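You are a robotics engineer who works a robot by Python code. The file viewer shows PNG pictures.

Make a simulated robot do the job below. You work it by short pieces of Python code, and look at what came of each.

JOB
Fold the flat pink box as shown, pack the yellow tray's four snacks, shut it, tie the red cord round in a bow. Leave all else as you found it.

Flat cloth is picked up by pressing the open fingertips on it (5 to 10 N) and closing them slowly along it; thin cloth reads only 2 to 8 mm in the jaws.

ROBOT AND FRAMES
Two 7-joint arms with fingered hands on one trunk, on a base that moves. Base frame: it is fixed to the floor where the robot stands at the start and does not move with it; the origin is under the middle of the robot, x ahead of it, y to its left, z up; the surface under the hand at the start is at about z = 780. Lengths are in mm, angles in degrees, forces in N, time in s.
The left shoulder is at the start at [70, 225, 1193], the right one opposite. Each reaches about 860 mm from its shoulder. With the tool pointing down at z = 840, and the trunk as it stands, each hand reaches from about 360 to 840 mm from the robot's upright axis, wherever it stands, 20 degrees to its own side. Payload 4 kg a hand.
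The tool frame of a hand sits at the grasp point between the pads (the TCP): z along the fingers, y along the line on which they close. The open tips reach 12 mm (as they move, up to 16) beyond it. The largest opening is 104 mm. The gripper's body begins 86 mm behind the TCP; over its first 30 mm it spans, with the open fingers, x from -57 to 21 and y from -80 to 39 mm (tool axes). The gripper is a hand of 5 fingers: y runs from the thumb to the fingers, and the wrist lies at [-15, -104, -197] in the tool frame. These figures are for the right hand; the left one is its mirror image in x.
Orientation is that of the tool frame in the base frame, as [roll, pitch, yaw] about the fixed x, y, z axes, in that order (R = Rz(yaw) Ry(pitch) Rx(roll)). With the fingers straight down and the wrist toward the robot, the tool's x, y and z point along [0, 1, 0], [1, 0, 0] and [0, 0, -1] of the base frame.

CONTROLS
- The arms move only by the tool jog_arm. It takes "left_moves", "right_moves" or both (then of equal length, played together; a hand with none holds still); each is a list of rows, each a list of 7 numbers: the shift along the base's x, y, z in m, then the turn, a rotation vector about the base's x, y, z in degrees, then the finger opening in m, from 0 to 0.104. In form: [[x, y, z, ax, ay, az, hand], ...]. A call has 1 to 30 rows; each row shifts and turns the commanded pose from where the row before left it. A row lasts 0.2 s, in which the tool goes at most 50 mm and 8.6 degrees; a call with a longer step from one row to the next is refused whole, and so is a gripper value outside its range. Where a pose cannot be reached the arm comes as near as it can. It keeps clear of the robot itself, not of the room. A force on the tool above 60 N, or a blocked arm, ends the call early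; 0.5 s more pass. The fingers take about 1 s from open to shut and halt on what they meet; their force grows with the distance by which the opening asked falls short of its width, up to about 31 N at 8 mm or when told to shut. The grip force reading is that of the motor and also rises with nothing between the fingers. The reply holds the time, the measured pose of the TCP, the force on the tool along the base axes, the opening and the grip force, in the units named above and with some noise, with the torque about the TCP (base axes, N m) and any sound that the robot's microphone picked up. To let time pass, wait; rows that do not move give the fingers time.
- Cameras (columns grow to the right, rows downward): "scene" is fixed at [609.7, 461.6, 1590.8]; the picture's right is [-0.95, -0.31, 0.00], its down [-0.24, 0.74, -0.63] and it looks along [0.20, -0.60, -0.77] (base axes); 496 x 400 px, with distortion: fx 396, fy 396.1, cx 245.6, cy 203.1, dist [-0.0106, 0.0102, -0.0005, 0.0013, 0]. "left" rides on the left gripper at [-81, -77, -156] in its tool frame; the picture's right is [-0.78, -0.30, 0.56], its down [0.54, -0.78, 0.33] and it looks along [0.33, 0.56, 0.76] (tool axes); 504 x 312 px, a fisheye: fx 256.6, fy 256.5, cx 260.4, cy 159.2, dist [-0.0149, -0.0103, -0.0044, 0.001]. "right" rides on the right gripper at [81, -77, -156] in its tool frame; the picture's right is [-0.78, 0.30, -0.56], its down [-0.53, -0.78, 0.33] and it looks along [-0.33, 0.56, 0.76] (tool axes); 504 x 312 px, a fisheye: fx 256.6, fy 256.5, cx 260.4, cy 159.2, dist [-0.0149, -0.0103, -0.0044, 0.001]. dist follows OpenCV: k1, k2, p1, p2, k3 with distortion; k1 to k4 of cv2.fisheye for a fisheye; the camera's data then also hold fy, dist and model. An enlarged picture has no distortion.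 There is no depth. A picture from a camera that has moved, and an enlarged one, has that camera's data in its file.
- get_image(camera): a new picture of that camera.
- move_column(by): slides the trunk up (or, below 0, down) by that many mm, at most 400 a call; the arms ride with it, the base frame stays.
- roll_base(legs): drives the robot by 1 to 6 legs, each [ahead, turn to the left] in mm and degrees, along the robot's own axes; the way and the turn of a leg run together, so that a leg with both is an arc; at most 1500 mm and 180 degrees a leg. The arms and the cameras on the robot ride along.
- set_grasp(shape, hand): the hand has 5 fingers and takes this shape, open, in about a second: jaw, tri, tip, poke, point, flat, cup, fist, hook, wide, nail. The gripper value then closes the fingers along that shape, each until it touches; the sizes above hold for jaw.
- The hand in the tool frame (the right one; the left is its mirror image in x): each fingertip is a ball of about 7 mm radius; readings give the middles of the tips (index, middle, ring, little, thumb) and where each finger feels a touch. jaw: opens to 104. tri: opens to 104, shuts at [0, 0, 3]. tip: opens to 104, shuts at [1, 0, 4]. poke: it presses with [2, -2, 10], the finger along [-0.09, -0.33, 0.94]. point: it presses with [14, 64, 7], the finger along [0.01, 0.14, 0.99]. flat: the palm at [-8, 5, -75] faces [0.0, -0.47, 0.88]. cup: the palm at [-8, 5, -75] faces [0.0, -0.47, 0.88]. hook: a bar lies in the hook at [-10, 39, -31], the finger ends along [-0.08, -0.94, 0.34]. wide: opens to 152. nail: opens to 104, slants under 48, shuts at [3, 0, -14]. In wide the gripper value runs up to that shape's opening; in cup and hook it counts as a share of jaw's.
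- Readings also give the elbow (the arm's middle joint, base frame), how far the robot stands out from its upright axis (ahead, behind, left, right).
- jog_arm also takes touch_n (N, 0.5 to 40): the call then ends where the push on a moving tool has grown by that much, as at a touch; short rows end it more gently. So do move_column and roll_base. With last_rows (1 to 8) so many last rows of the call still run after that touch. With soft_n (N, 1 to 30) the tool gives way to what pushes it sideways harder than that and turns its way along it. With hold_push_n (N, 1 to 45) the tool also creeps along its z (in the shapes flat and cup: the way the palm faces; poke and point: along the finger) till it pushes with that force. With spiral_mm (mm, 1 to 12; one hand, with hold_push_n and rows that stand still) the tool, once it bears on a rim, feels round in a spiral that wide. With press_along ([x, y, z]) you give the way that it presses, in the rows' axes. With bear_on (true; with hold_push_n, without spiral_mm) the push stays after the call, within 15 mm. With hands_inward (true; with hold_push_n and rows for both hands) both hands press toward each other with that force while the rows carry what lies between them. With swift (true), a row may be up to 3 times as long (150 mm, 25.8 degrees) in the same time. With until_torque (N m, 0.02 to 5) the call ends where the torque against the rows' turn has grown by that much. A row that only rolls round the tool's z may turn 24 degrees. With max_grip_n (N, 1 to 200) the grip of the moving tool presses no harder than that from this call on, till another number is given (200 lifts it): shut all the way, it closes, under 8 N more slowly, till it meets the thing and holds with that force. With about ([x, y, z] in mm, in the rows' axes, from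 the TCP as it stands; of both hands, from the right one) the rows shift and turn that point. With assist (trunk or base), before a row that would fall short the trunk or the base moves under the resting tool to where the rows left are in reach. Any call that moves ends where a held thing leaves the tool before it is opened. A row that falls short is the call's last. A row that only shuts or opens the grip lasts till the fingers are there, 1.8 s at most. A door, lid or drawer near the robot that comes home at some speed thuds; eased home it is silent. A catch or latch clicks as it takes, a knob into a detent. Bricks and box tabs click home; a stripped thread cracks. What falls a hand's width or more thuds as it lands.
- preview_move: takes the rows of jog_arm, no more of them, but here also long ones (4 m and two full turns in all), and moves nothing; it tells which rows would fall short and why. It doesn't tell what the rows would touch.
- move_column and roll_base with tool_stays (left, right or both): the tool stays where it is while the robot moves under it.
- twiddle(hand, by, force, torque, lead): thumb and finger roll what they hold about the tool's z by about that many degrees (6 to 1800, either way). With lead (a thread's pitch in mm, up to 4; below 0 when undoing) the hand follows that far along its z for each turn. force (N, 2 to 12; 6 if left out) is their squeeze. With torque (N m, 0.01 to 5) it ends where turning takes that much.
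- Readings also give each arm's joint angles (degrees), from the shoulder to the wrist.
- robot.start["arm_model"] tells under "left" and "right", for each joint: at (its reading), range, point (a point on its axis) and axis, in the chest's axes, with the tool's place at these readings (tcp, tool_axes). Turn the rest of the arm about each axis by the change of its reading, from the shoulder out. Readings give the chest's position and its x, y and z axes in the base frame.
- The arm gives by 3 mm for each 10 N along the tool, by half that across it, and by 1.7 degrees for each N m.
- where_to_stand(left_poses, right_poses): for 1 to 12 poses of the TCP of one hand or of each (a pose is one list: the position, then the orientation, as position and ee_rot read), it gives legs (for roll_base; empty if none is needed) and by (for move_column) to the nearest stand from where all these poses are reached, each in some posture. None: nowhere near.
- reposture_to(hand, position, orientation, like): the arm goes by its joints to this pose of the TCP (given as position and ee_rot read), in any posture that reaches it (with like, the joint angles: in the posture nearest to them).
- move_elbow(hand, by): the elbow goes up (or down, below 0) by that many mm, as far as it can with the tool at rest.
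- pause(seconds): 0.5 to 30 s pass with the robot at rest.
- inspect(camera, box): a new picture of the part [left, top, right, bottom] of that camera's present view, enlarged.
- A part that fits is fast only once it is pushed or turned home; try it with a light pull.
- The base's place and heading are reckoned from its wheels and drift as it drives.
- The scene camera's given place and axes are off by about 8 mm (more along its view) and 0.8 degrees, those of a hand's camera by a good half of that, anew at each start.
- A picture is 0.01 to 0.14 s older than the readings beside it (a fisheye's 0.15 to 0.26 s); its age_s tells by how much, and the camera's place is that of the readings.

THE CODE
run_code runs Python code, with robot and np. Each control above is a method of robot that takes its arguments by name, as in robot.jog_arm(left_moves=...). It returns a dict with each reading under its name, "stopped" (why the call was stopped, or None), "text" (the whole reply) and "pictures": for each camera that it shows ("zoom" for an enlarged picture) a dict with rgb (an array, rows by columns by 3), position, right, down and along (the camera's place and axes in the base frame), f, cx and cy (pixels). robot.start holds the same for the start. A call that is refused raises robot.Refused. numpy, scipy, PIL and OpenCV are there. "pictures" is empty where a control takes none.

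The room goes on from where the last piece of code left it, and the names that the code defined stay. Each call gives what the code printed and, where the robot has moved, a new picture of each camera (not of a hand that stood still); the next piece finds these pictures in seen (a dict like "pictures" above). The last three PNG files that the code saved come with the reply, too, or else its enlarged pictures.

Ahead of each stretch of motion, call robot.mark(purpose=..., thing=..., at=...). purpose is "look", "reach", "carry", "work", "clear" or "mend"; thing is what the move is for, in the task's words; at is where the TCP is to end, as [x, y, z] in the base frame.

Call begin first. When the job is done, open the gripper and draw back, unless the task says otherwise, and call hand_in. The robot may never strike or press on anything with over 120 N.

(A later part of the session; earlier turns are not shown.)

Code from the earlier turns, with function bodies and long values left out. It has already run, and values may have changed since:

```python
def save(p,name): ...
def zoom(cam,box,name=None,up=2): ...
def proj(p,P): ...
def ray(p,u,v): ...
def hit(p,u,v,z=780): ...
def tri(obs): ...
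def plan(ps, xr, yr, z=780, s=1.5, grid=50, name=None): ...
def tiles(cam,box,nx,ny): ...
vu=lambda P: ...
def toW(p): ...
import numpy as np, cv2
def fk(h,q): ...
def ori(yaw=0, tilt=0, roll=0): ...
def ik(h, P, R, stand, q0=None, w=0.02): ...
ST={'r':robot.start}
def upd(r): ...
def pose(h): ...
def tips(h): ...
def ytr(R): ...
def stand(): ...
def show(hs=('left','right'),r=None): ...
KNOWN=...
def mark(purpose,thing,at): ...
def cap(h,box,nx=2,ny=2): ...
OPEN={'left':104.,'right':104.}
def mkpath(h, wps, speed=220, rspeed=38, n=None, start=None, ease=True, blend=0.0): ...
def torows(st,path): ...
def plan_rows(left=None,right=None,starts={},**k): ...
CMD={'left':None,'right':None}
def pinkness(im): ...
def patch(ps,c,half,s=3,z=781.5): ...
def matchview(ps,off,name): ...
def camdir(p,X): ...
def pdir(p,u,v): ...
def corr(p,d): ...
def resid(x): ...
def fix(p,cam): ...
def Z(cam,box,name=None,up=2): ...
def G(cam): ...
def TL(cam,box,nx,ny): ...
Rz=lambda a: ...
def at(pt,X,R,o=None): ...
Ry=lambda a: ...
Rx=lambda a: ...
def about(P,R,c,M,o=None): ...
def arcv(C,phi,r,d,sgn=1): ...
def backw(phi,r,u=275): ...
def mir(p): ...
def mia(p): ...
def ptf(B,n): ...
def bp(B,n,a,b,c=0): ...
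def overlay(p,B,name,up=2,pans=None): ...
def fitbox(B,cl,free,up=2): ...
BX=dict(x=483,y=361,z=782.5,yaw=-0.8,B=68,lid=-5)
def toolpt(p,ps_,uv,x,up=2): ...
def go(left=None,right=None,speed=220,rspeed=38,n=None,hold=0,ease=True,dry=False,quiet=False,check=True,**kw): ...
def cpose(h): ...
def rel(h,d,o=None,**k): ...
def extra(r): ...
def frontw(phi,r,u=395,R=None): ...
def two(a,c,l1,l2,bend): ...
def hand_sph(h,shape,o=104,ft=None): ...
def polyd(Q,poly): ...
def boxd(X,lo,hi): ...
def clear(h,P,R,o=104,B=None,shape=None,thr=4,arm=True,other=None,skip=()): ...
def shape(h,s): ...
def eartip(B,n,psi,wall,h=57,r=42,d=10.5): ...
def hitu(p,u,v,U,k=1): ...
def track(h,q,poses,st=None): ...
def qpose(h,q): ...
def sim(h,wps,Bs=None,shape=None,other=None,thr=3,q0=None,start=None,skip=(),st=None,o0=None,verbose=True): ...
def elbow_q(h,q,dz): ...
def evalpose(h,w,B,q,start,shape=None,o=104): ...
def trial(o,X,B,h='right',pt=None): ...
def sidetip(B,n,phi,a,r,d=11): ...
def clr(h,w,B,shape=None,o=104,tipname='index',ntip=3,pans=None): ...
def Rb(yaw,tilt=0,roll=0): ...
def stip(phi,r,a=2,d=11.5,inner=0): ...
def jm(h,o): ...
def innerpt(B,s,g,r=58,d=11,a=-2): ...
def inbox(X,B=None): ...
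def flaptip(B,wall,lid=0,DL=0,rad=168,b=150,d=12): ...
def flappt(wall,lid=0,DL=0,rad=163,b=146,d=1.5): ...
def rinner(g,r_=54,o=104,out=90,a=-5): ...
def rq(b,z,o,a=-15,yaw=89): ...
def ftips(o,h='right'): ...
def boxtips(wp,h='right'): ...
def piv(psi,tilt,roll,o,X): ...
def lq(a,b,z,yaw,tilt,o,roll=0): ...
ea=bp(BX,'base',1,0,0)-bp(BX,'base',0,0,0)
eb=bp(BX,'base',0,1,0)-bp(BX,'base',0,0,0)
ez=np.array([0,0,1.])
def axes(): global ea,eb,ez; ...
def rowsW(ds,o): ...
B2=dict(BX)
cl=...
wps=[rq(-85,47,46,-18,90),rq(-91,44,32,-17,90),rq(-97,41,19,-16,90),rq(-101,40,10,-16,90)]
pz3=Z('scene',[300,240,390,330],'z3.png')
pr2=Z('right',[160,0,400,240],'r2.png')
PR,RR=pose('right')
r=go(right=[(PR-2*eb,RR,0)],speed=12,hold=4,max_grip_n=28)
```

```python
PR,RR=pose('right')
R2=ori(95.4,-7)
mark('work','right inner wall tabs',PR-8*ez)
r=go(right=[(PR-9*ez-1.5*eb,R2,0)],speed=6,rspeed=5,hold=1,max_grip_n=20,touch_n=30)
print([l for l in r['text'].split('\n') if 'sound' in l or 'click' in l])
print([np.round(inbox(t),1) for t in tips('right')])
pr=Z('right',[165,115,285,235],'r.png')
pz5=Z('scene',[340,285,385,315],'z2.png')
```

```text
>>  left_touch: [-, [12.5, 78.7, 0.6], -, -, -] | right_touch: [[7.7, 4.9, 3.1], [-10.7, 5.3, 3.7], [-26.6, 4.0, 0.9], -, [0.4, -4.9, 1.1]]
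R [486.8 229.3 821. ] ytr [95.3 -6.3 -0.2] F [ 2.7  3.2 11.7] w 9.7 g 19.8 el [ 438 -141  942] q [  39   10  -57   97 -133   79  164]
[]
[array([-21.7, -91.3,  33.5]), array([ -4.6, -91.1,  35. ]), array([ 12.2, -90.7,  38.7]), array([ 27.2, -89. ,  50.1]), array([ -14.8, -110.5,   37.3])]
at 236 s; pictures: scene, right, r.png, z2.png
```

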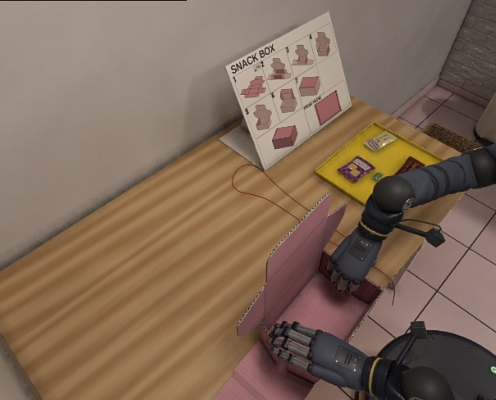

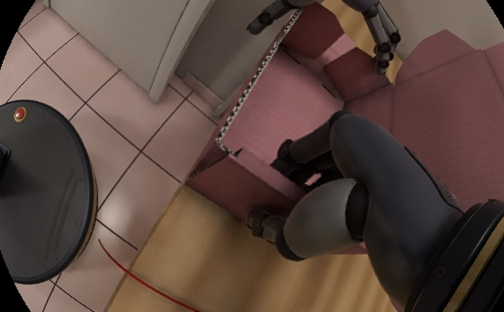

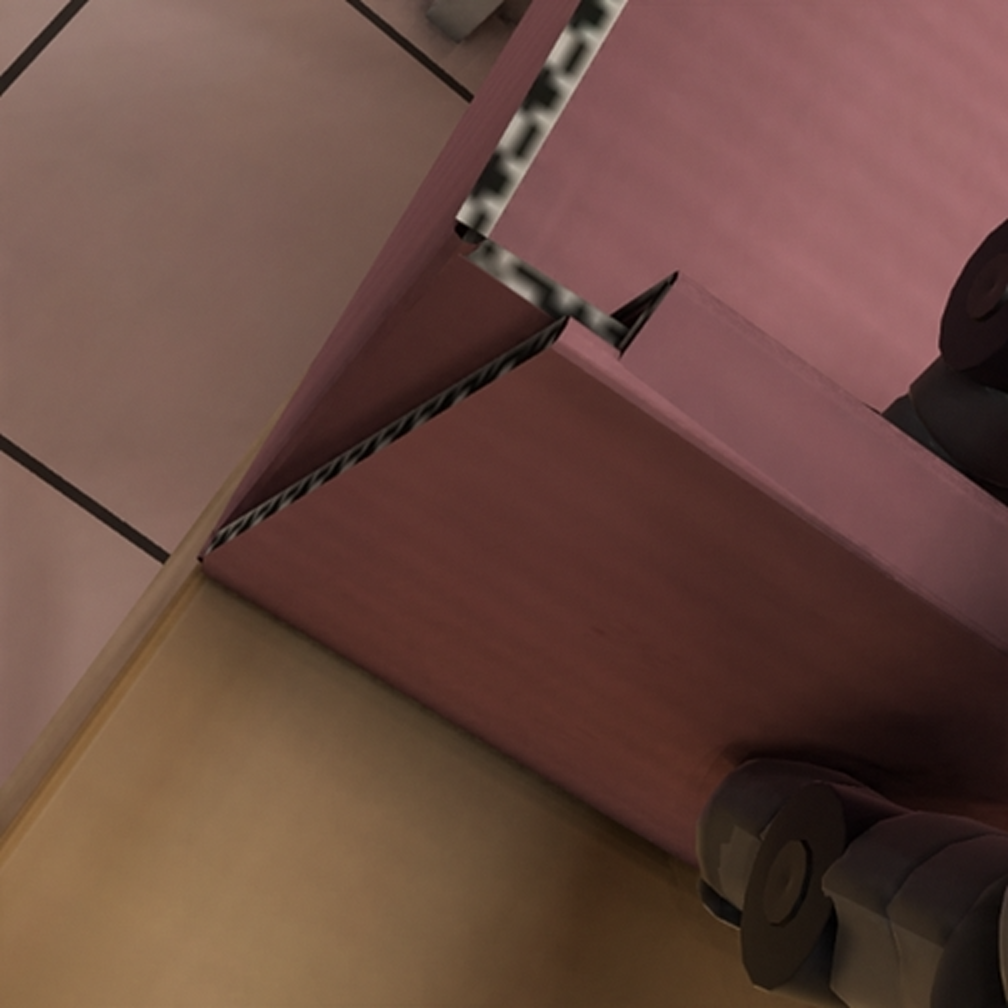

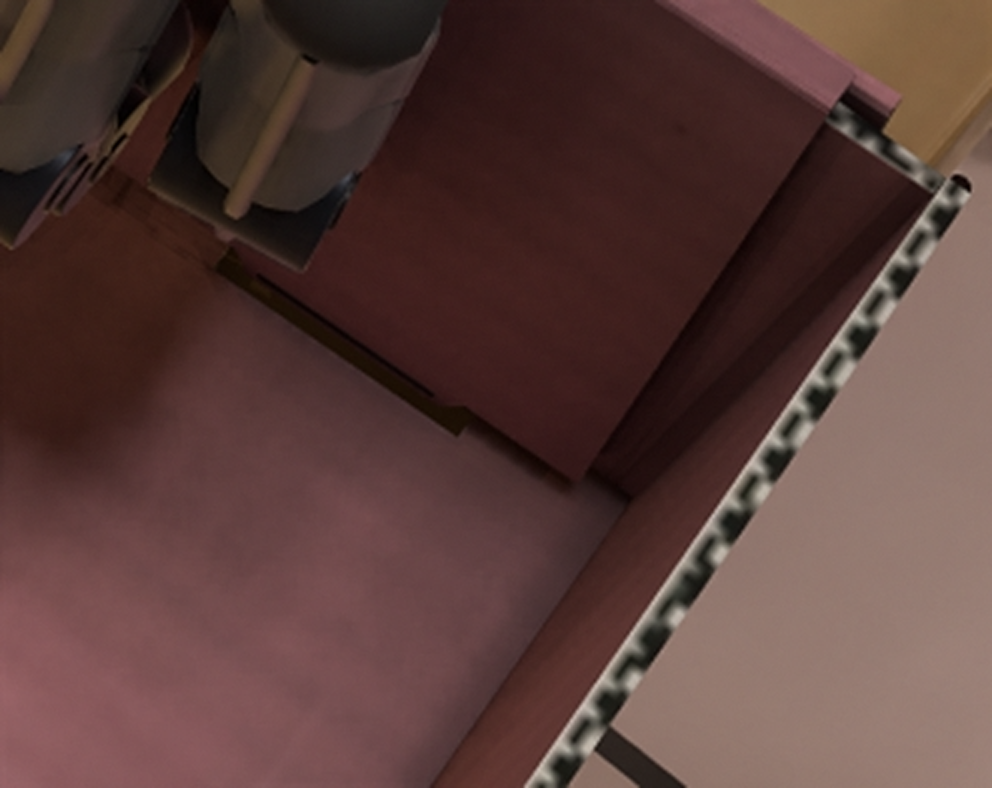

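```python
PR,RR=pose('right')
print(inbox(PR))
R2=ori(95.4,3)
mark('work','right inner wall tabs',PR-22*ez)
r=go(right=[(PR-8*ez-1*eb,ori(95.4,0),0),(PR-27*ez-2*eb,R2,0)],speed=12,rspeed=10,hold=1,max_grip_n=9,touch_n=26)
print([l for l in r['text'].split('\n') if 'sound' in l or 'click' in l])
print([np.round(inbox(t),1) for t in tips('right')])
pr=Z('right',[165,60,325,220],'r.png')
pz5=Z('scene',[340,285,385,315],'z2.png')
```

```text
[ -14.9 -100.3   38. ]
  >>  left_touch: [-, [13.4, 78.1, 0.9], -, -, -] | right_touch: [[5.3, 3.7, 3.1], [-10.5, 4.2, 1.9], [-27.6, 3.6, -1.2], -, [0.2, -5.7, 3.4]]
R [487.8 229.  799.1] ytr [95.6  3.1 -0.2] F [-0.6 -1.4  8.4] w 8.8 g 9.0 el [ 417 -171  926] q [  32   13  -55   98 -130   68  157]
[]
[array([-18.6, -91.6,  14.1]), array([ -3.6, -91.1,  14.6]), array([ 14.3, -92.4,  18. ]), array([ 28.1, -91.2,  29.9]), array([ -13.7, -111.5,   12.3])]
at 239 s; pictures: scene, right, r.png, z2.png
```

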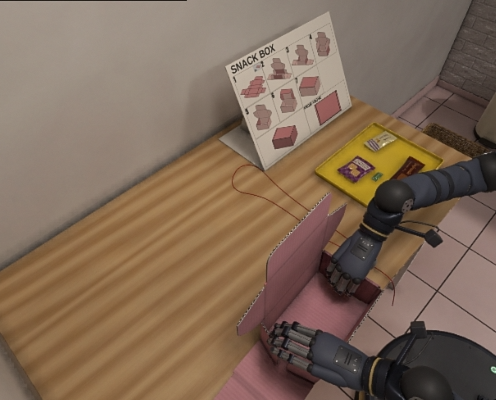

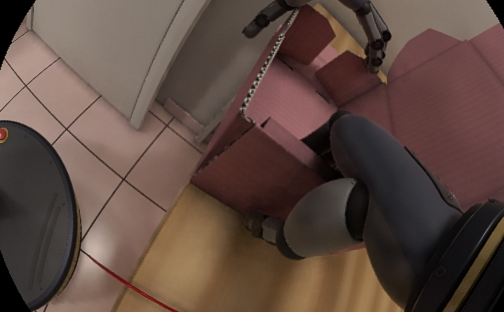

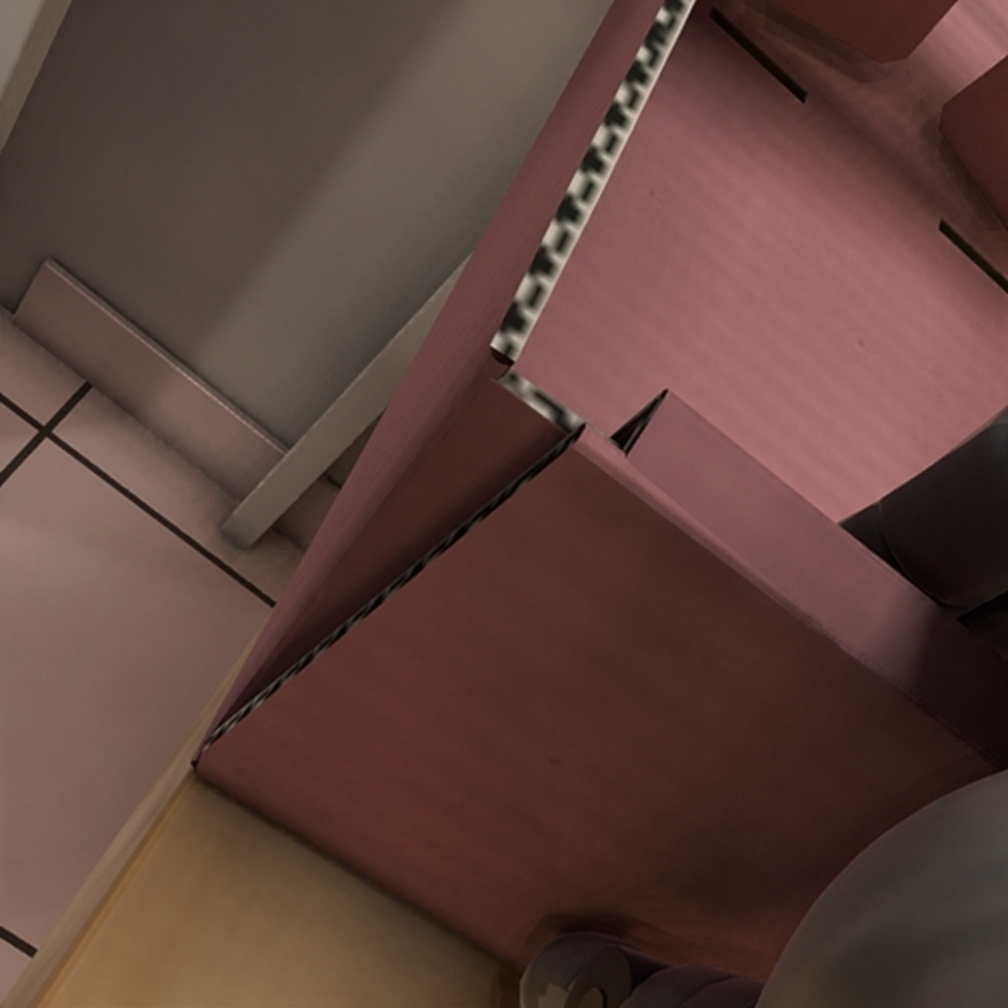

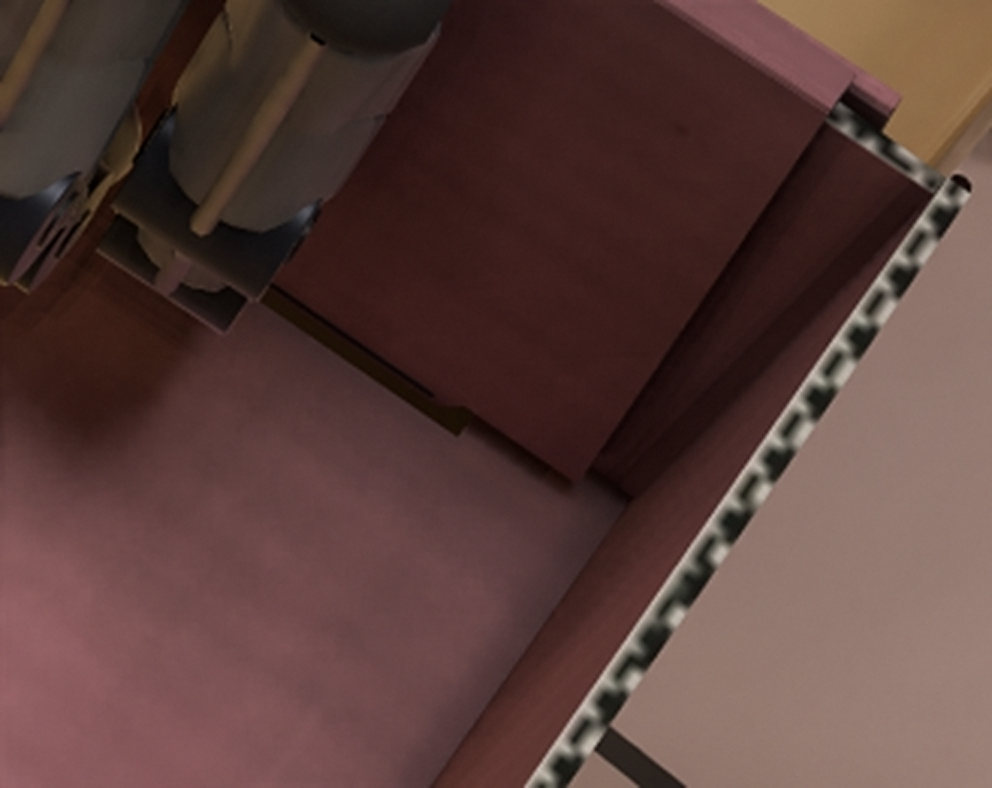

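```python
PR,RR=pose('right')
R2=ori(95.4,15)
r=go(right=[(PR-1*ez+0.5*eb,R2,0),(PR-11*ez+0.5*eb,R2,0)],speed=7,rspeed=10,hold=1,max_grip_n=7,touch_n=24)
print([l for l in r['text'].split('\n') if 'sound' in l or 'click' in l])
print([np.round(inbox(t),1) for t in tips('right')])
pr=Z('right',[165,60,325,220],'r.png')
pz5=Z('scene',[340,285,385,315],'z2.png')
```

```text
>>  left_touch: [-, [13.9, 79.1, 0.7], -, -, -] | right_touch: [[6.3, 2.8, 1.8], [-10.3, 2.9, 0.3], -, [-48.2, 17.9, -66.8], [-0.2, -8.2, 5.7]]
R [488.2 231.8 796.1] ytr [96.1 14.4 -1.1] F [-1.7  0.6 14.5] w 8.9 g 7.0 el [ 394 -197  910] q [  27   17  -51   98 -123   56  147]
[]
[array([-19.2, -88.6,  11.2]), array([ -3.5, -88.7,  11.7]), array([ 14.1, -88.1,  15.7]), array([ 28.8, -84.6,  30.4]), array([ -12.7, -110.6,    6.6])]
at 243 s; pictures: scene, right, r.png, z2.png
```

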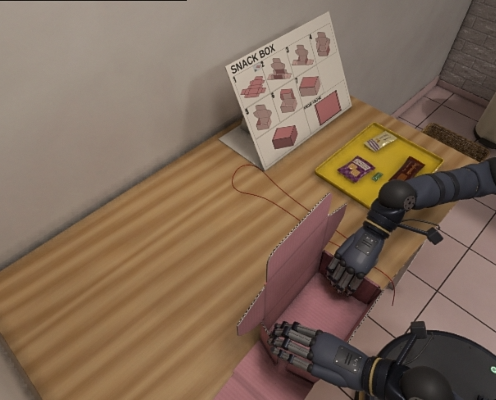

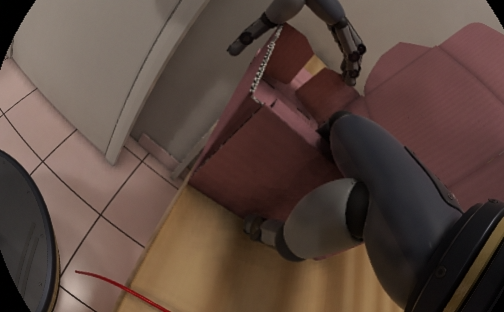

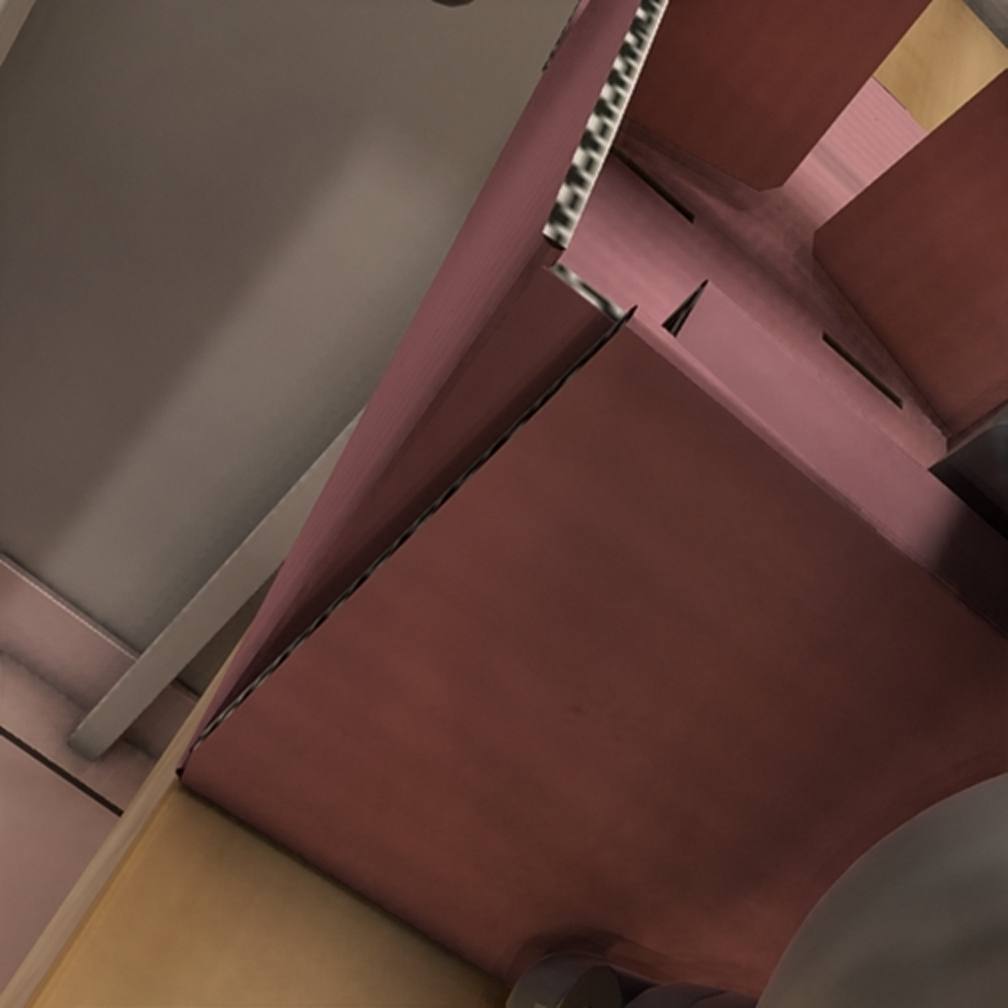

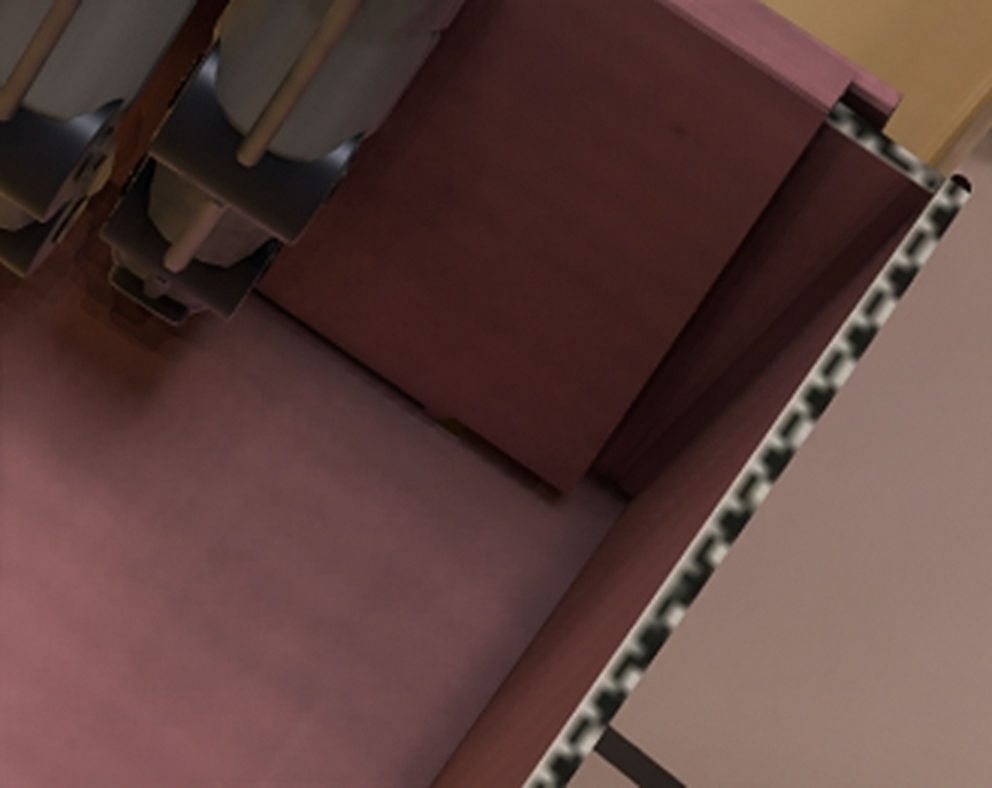

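```python
PR,RR=CMD['right']
cp=PR+RR@np.array([-48,18,-67.])
w1=at([-48,18,-67.],cp-2*ez,ori(95.4,13,2),0); w2=at([-48,18,-67.],cp-13*ez,ori(95.4,13,2),0)
r=go(right=[w1,w2],speed=7,rspeed=8,hold=1,max_grip_n=11,touch_n=26)
print([l for l in r['text'].split('\n') if 'sound' in l or 'click' in l])
print([np.round(inbox(t),1) for t in tips('right')])
pr=Z('right',[165,60,325,220],'r.png')
pz5=Z('scene',[340,285,385,315],'z2.png')
```

```text
>>  left_touch: [-, [13.8, 78.4, 0.1], -, -, -] | right_touch: [[5.7, 3.3, 2.5], [-9.9, 3.8, 1.4], -, [-48.3, 17.5, -70.7], [0.4, -7.9, 5.0]]
R [487.6 229.5 794.2] ytr [96.  12.9 -0.1] F [ 0.6 -0.9 29.1] w 10.8 g 10.9 el [ 399 -196  916] q [  28   16  -51   97 -123   58  148]
[]
[array([-20.3, -90.6,  10.8]), array([ -3. , -90.9,  10.2]), array([ 13.3, -90.3,  13.1]), array([ 28.7, -80.8,  28.2]), array([ -13.7, -109.7,    6.8])]
at 245 s; pictures: scene, right, r.png, z2.png
```

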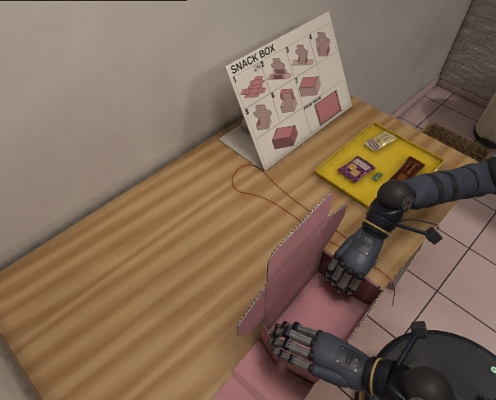

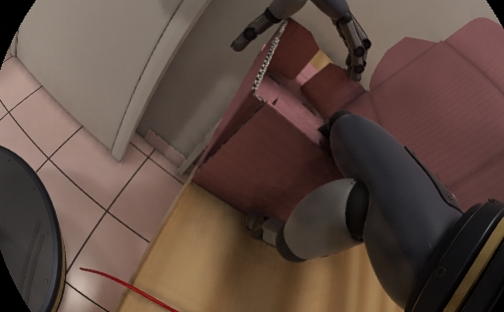

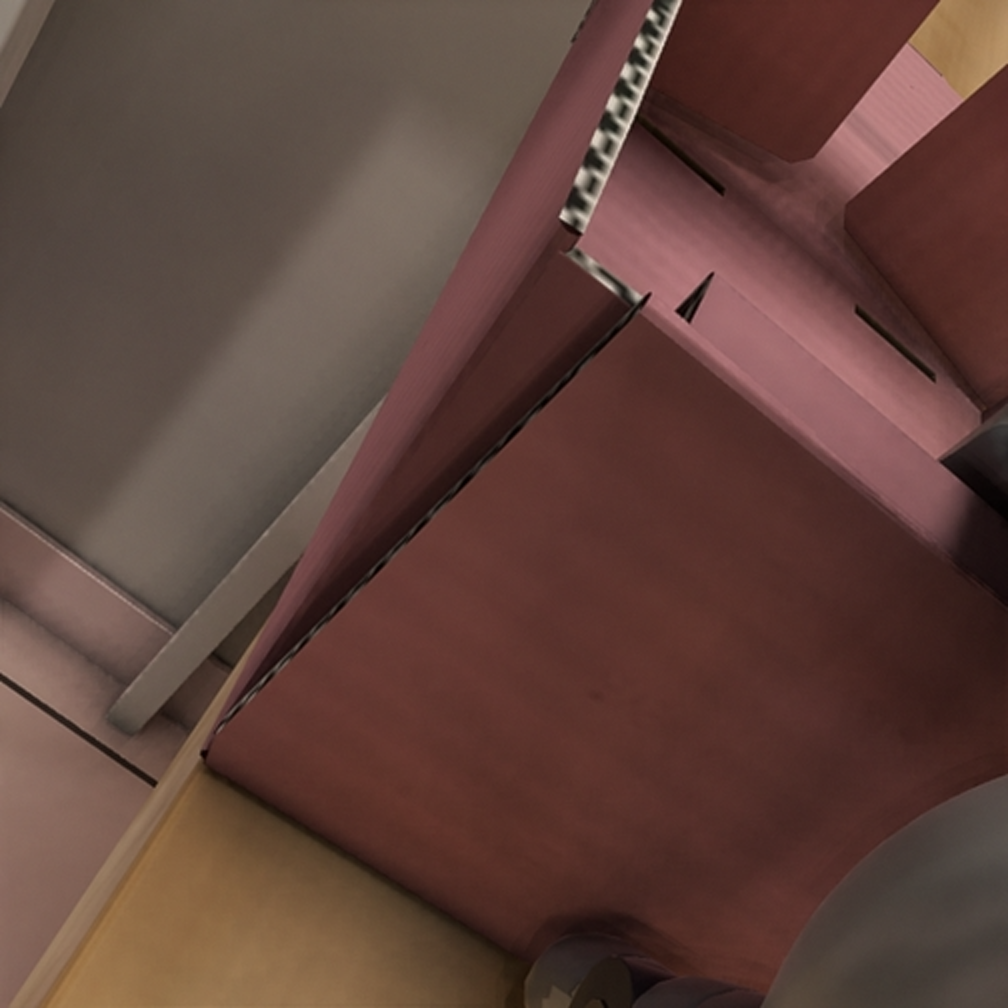

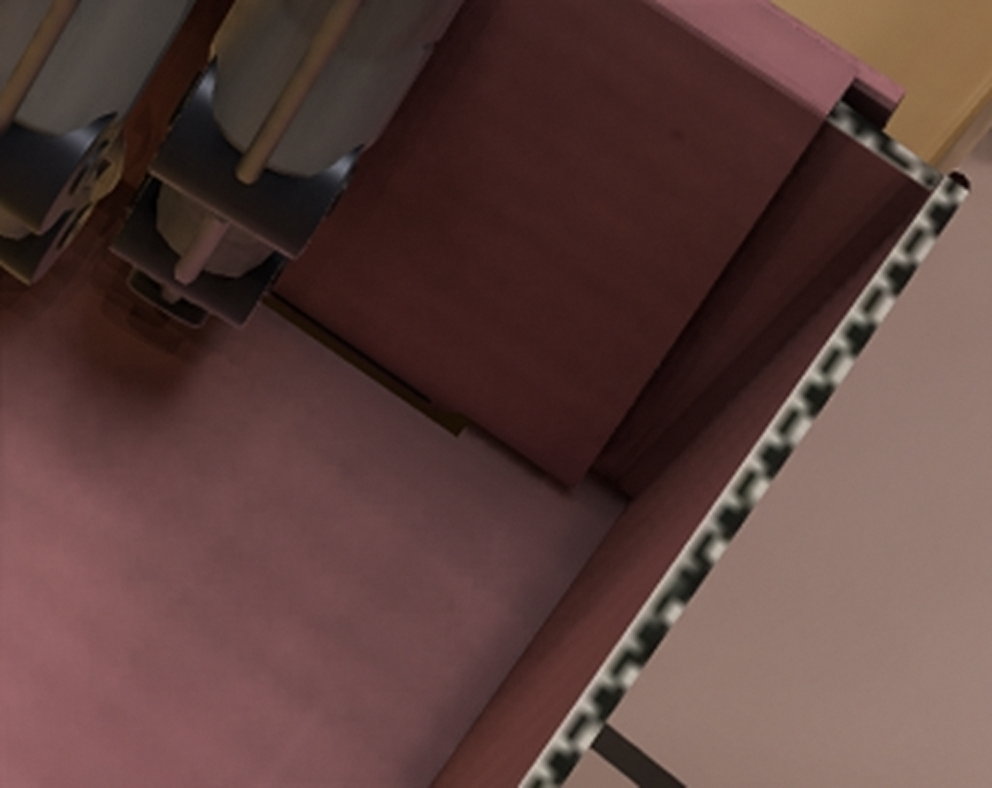

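```python
print([k for k in r.keys()])
PR,RR=CMD['right']
r=go(right=[(PR-6*ez,RR,0)],speed=6,rspeed=8,hold=2,max_grip_n=11,touch_n=20)
def heard(r): return [l for l in r['text'].split('\n') if any(w in l for w in ('sound','click','hear','micro','thud'))]
print(heard(r))
print([np.round(inbox(t),1) for t in tips('right')])
pr=Z('right',[165,60,325,220],'r.png')
pz5=Z('scene',[340,285,385,315],'z2.png')
```

```text
['stopped', 'text', 'time', 'left_position', 'left_ee_rot', 'left_ft_force', 'left_moment', 'left_gripper_width', 'left_grasp_force', 'left_shape', 'left_fingertips', 'left_touch', 'left_joint angles', 'left_elbow', 'right_position', 'right_ee_rot', 'right_ft_force', 'right_moment', 'right_gripper_width', 'right_grasp_force', 'right_shape', 'right_fingertips', 'right_touch', 'right_joint angles', 'right_elbow', "right joints allow a turn about the tool's z of", 'trunk travel left (down, up)', 'robot x, y, heading', 'stands out', 'chest position', 'chest axes', 'pictures']
  >>  left_touch: [-, [13.7, 78.7, 0.2], -, -, -] | right_touch: [[5.7, 3.8, 2.6], [-11.0, 3.7, 1.2], [-26.5, 3.9, -2.1], [-47.5, 17.6, -69.6], [2.0, -10.4, 6.3]] | Lmean [ 0.8  -0.07  3.14] | Rmean [ 0.06 -4.67 39.52]
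R [487.7 229.2 793.7] ytr [96.  12.9 -0.2] F [-0.7 -3.7 40.4] w 11.8 g 10.8 el [ 395 -196  914] q [  28   16  -51   97 -123   58  147]
[]
[array([-20.2, -90.9,  10.3]), array([ -2.9, -91.2,   9.8]), array([ 13.4, -90.6,  12.7]), array([ 28.7, -81. ,  27.8]), array([ -13.6, -110. ,    6.3])]
at 248 s; pictures: scene, r.png, z2.png
```

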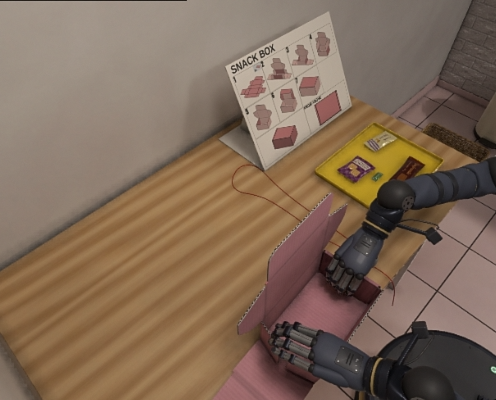

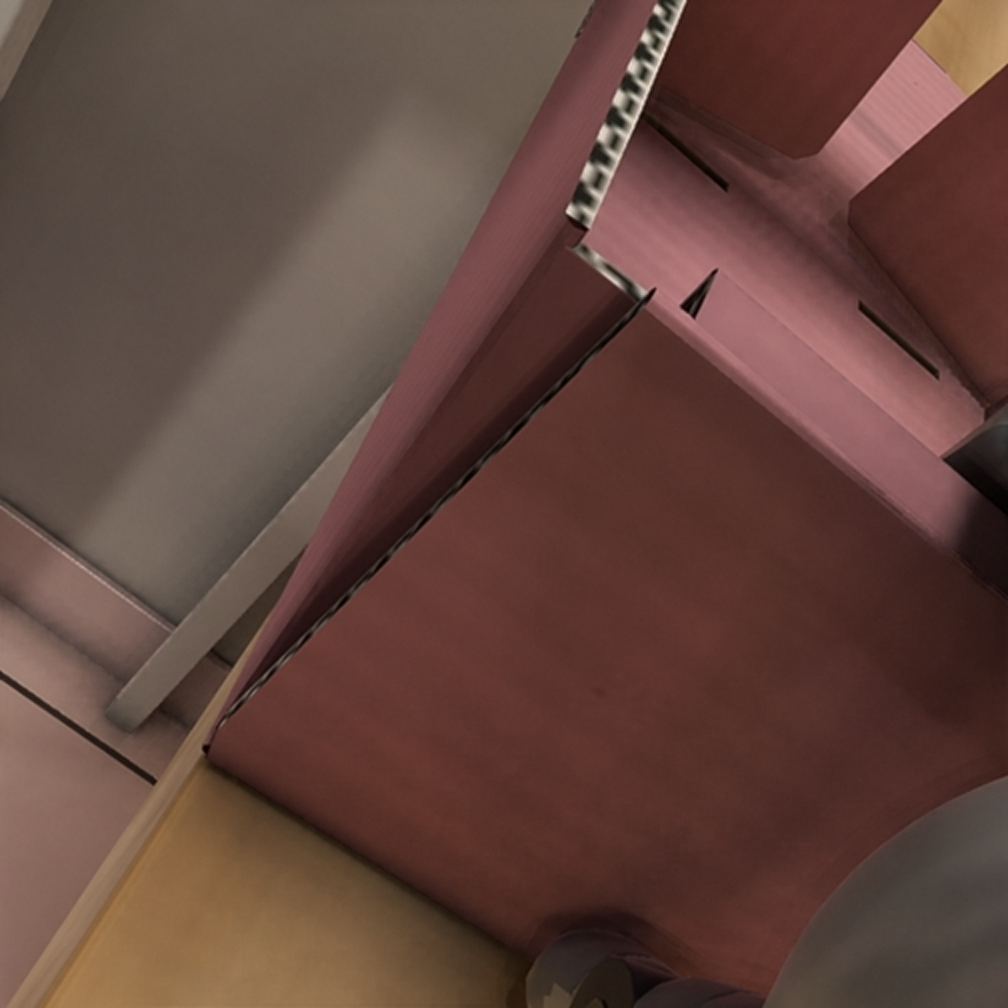

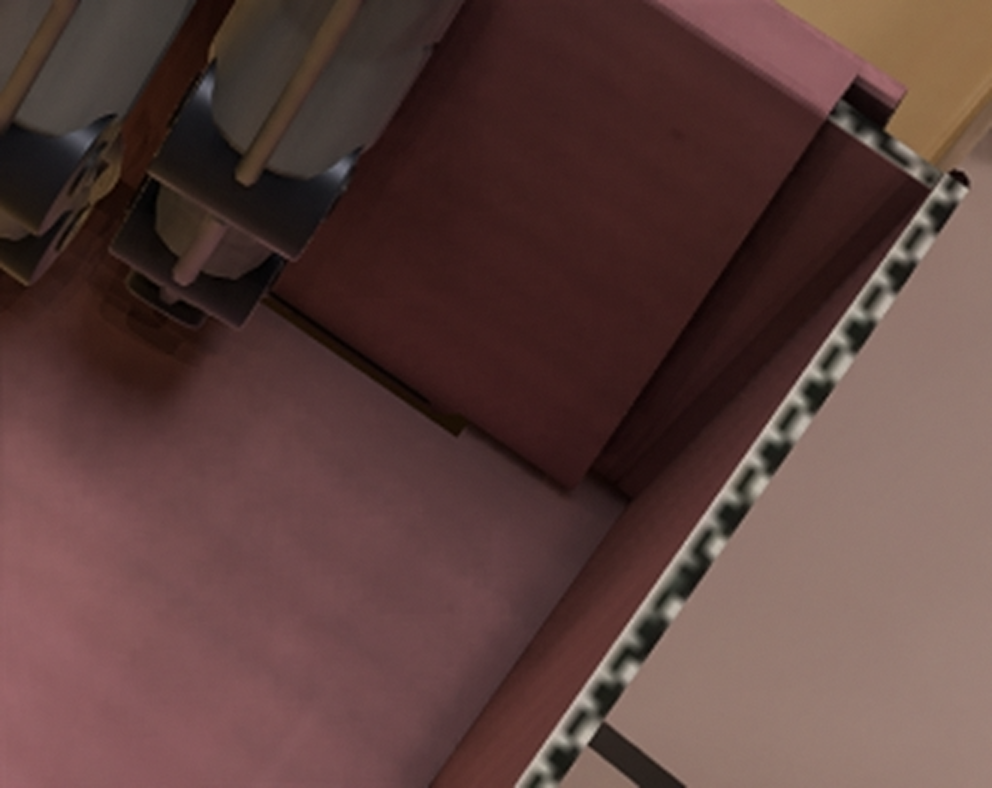

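```python
print(r['text'][:1500])
pl=Z('left',[330,20,504,194],'l.png')
pz4=Z('scene',[312,245,352,295],'z.png')
pr=Z('right',[245,80,305,140],'r.png')
```

```text
time: 247.4
left_position: [594.2, 176.8, 828.8]
left_ee_rot: [154.3, -0.2, 80.3]
left_ft_force: [0.6, -0.1, 3.5]
left_mean force: [0.69, -0.41, 3.14]
left_moment: [0.02, -0.2, 0.02]
left_gripper_width: 135.3
left_grasp_force: 0.0
left_shape: wide
left_fingertips: [[-5.5, 75.2, -7.4], [10.8, 75.4, -5.8], [27.0, 74.3, -9.7], [43.8, 70.9, -29.5], [0.9, -75.6, -7.6]]
left_touch: [-, [13.7, 78.7, 0.2], -, -, -]
left_joint angles: [-21.4, 26.6, -2.4, 128.1, -0.5, -43.8, 27.4]
left_elbow: [151.3, 363.5, 912.9]
right_position: [538.8, -7.8, 793.7]
right_ee_rot: [167.1, 0.2, 160.0]
right_ft_force: [-2.2, -3.0, 40.4]
right_mean force: [-1.99, -4.22, 39.52]
right_moment: [-1.18, -0.32, 0.5]
right_gripper_width: 11.8
right_grasp_force: 10.8
right_shape: jaw
right_fingertips: [[6.1, 9.3, 2.5], [-11.2, 8.7, 3.0], [-27.5, 9.7, 0.3], [-43.0, 22.2, -12.3], [-0.2, -10.3, 2.2]]
right_touch: [[5.7, 3.8, 2.6], [-11.0, 3.7, 1.2], [-26.5, 3.9, -2.1], [-47.5, 17.6, -69.6], [2.0, -10.4, 6.3]]
right_joint angles: [27.7, 16.2, -51.4, 97.2, -123.4, 58.0, 147.4]
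right_elbow: [268.8, -349.1, 913.8]
right joints allow a turn about the tool's z of: [30.0, -290.0]
trunk travel left (down, up): [-689.0, 251.0]
robot x, y, heading: [103.3, -10.7, -10.5]
stands out: [526.0, 270.0, 442.0, 376.0]
chest position: [95.4, -8.7, 1194.0]
chest axes: [[0.9833, -0.1817, 0.0038], [0.1817, 0.9834, 0.0012], [-0.004, -0.0005, 1.0]]
at 248 s; pictures: l.png, z.png, r.png
```

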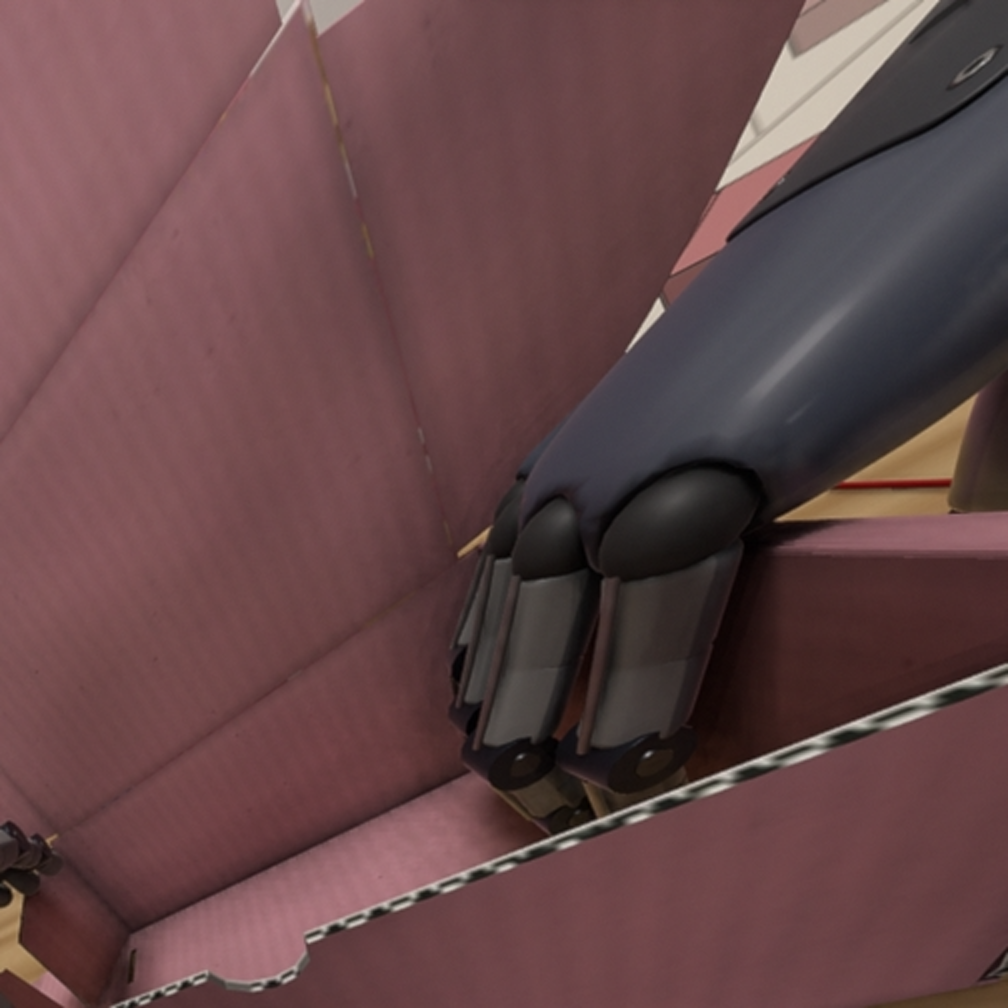

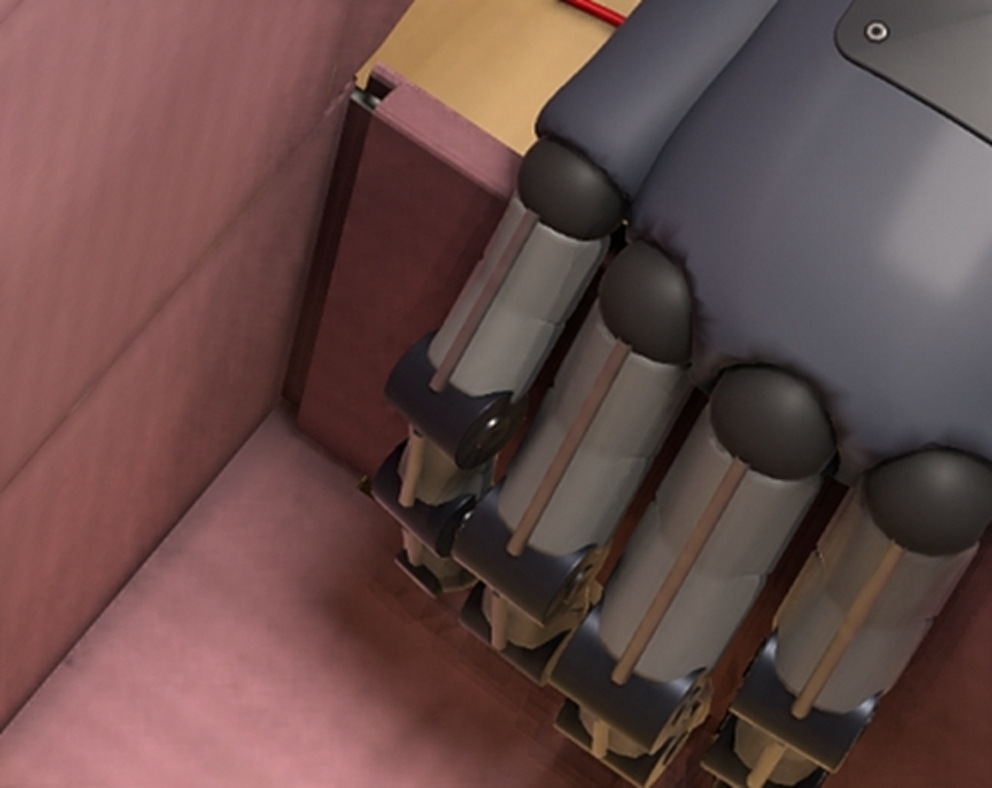

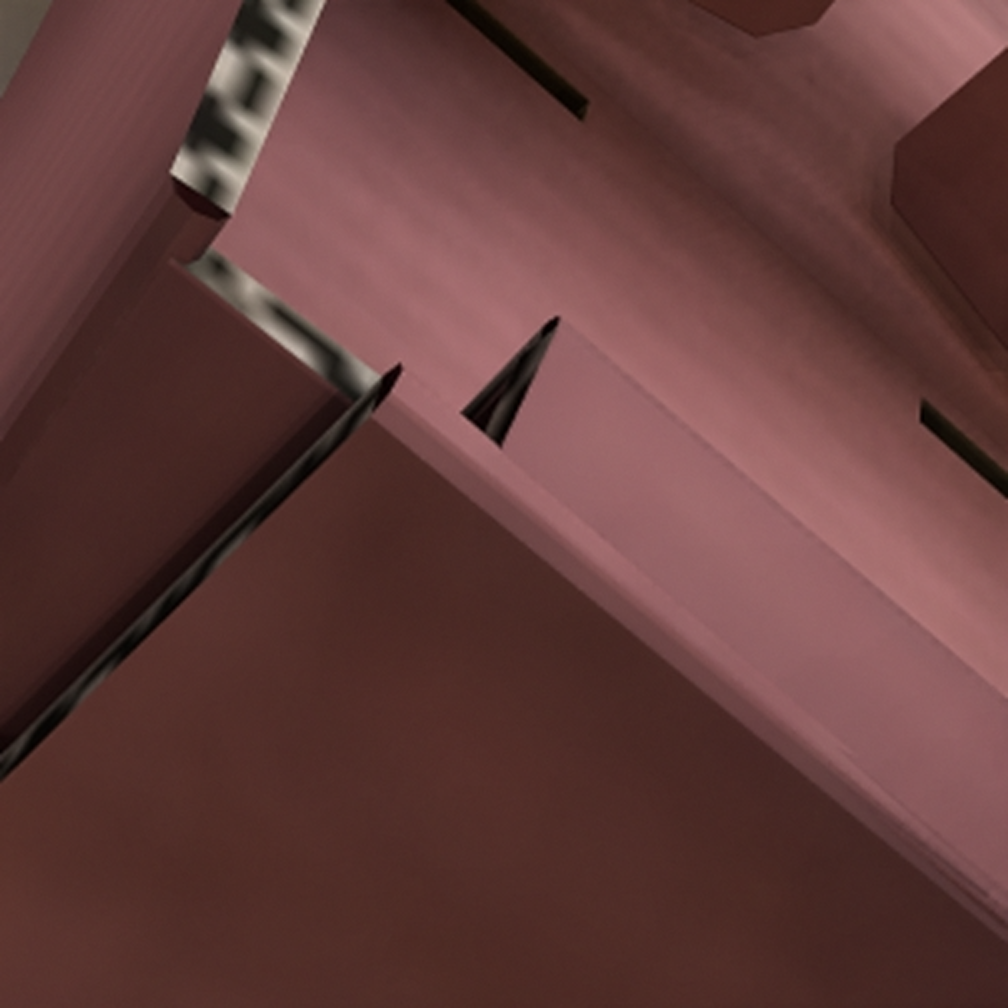

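```python
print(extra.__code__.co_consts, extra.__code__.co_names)
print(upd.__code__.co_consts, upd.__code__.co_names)
print(KNOWN); print(ST.keys())
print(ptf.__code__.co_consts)
pzf=Z('scene',[355,285,385,315],'z.png')
```

```text
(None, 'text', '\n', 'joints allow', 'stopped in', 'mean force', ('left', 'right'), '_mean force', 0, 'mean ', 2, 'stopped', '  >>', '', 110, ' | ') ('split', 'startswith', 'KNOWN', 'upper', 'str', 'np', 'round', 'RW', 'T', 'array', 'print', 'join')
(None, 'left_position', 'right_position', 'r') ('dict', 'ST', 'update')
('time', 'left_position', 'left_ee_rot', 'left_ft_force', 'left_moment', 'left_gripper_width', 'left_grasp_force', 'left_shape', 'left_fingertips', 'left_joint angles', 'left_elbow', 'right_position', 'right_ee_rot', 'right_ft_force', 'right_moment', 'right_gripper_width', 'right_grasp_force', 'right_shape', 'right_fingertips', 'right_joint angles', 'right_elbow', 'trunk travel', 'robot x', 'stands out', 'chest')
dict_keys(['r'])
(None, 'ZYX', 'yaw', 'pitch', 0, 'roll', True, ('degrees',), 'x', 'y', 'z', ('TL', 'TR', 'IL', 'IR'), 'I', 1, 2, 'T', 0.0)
at 248 s; pictures: z.png
```

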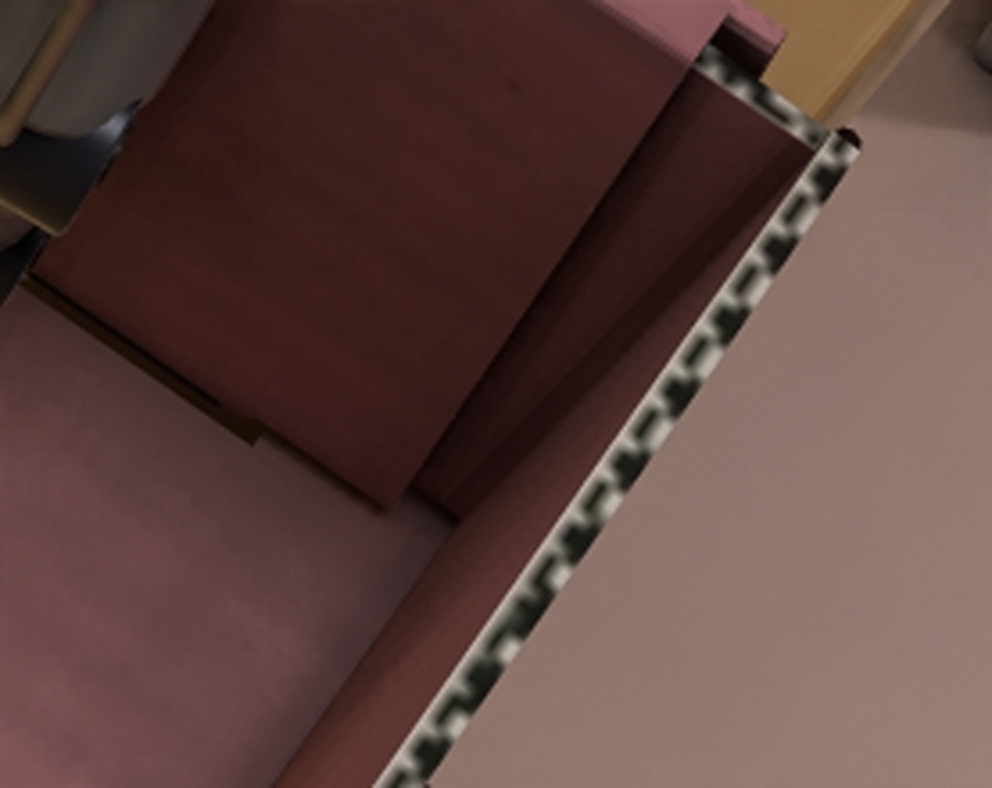

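```python
pr2=Z('right',[160,0,400,240],'r2.png')
X0=hit(pr,401/2,364/2,783+84-1.4); print(X0, inbox(X0))
J=np.array([(proj(pr,X0+e)-proj(pr,X0)).ravel()*2 for e in (ea,eb,ez)]).T
print(J)
for nm,dv in [('strip top',(55,-127)),('wall top',(29,-51))]:
    print(nm,np.linalg.solve(J[:,1:],np.array(dv,float)))
```

```text
[433.89393849 220.42995753 865.6       ] [ -68.3 -104.2   82.6]
[[ 23.93135427   4.84540645  20.49307636]
 [ 20.06961163 -15.89515685 -20.35461681]]
strip top [6.53026674 1.13980951]
wall top [2.00279359 0.94156927]
at 248 s; pictures: r2.png
```

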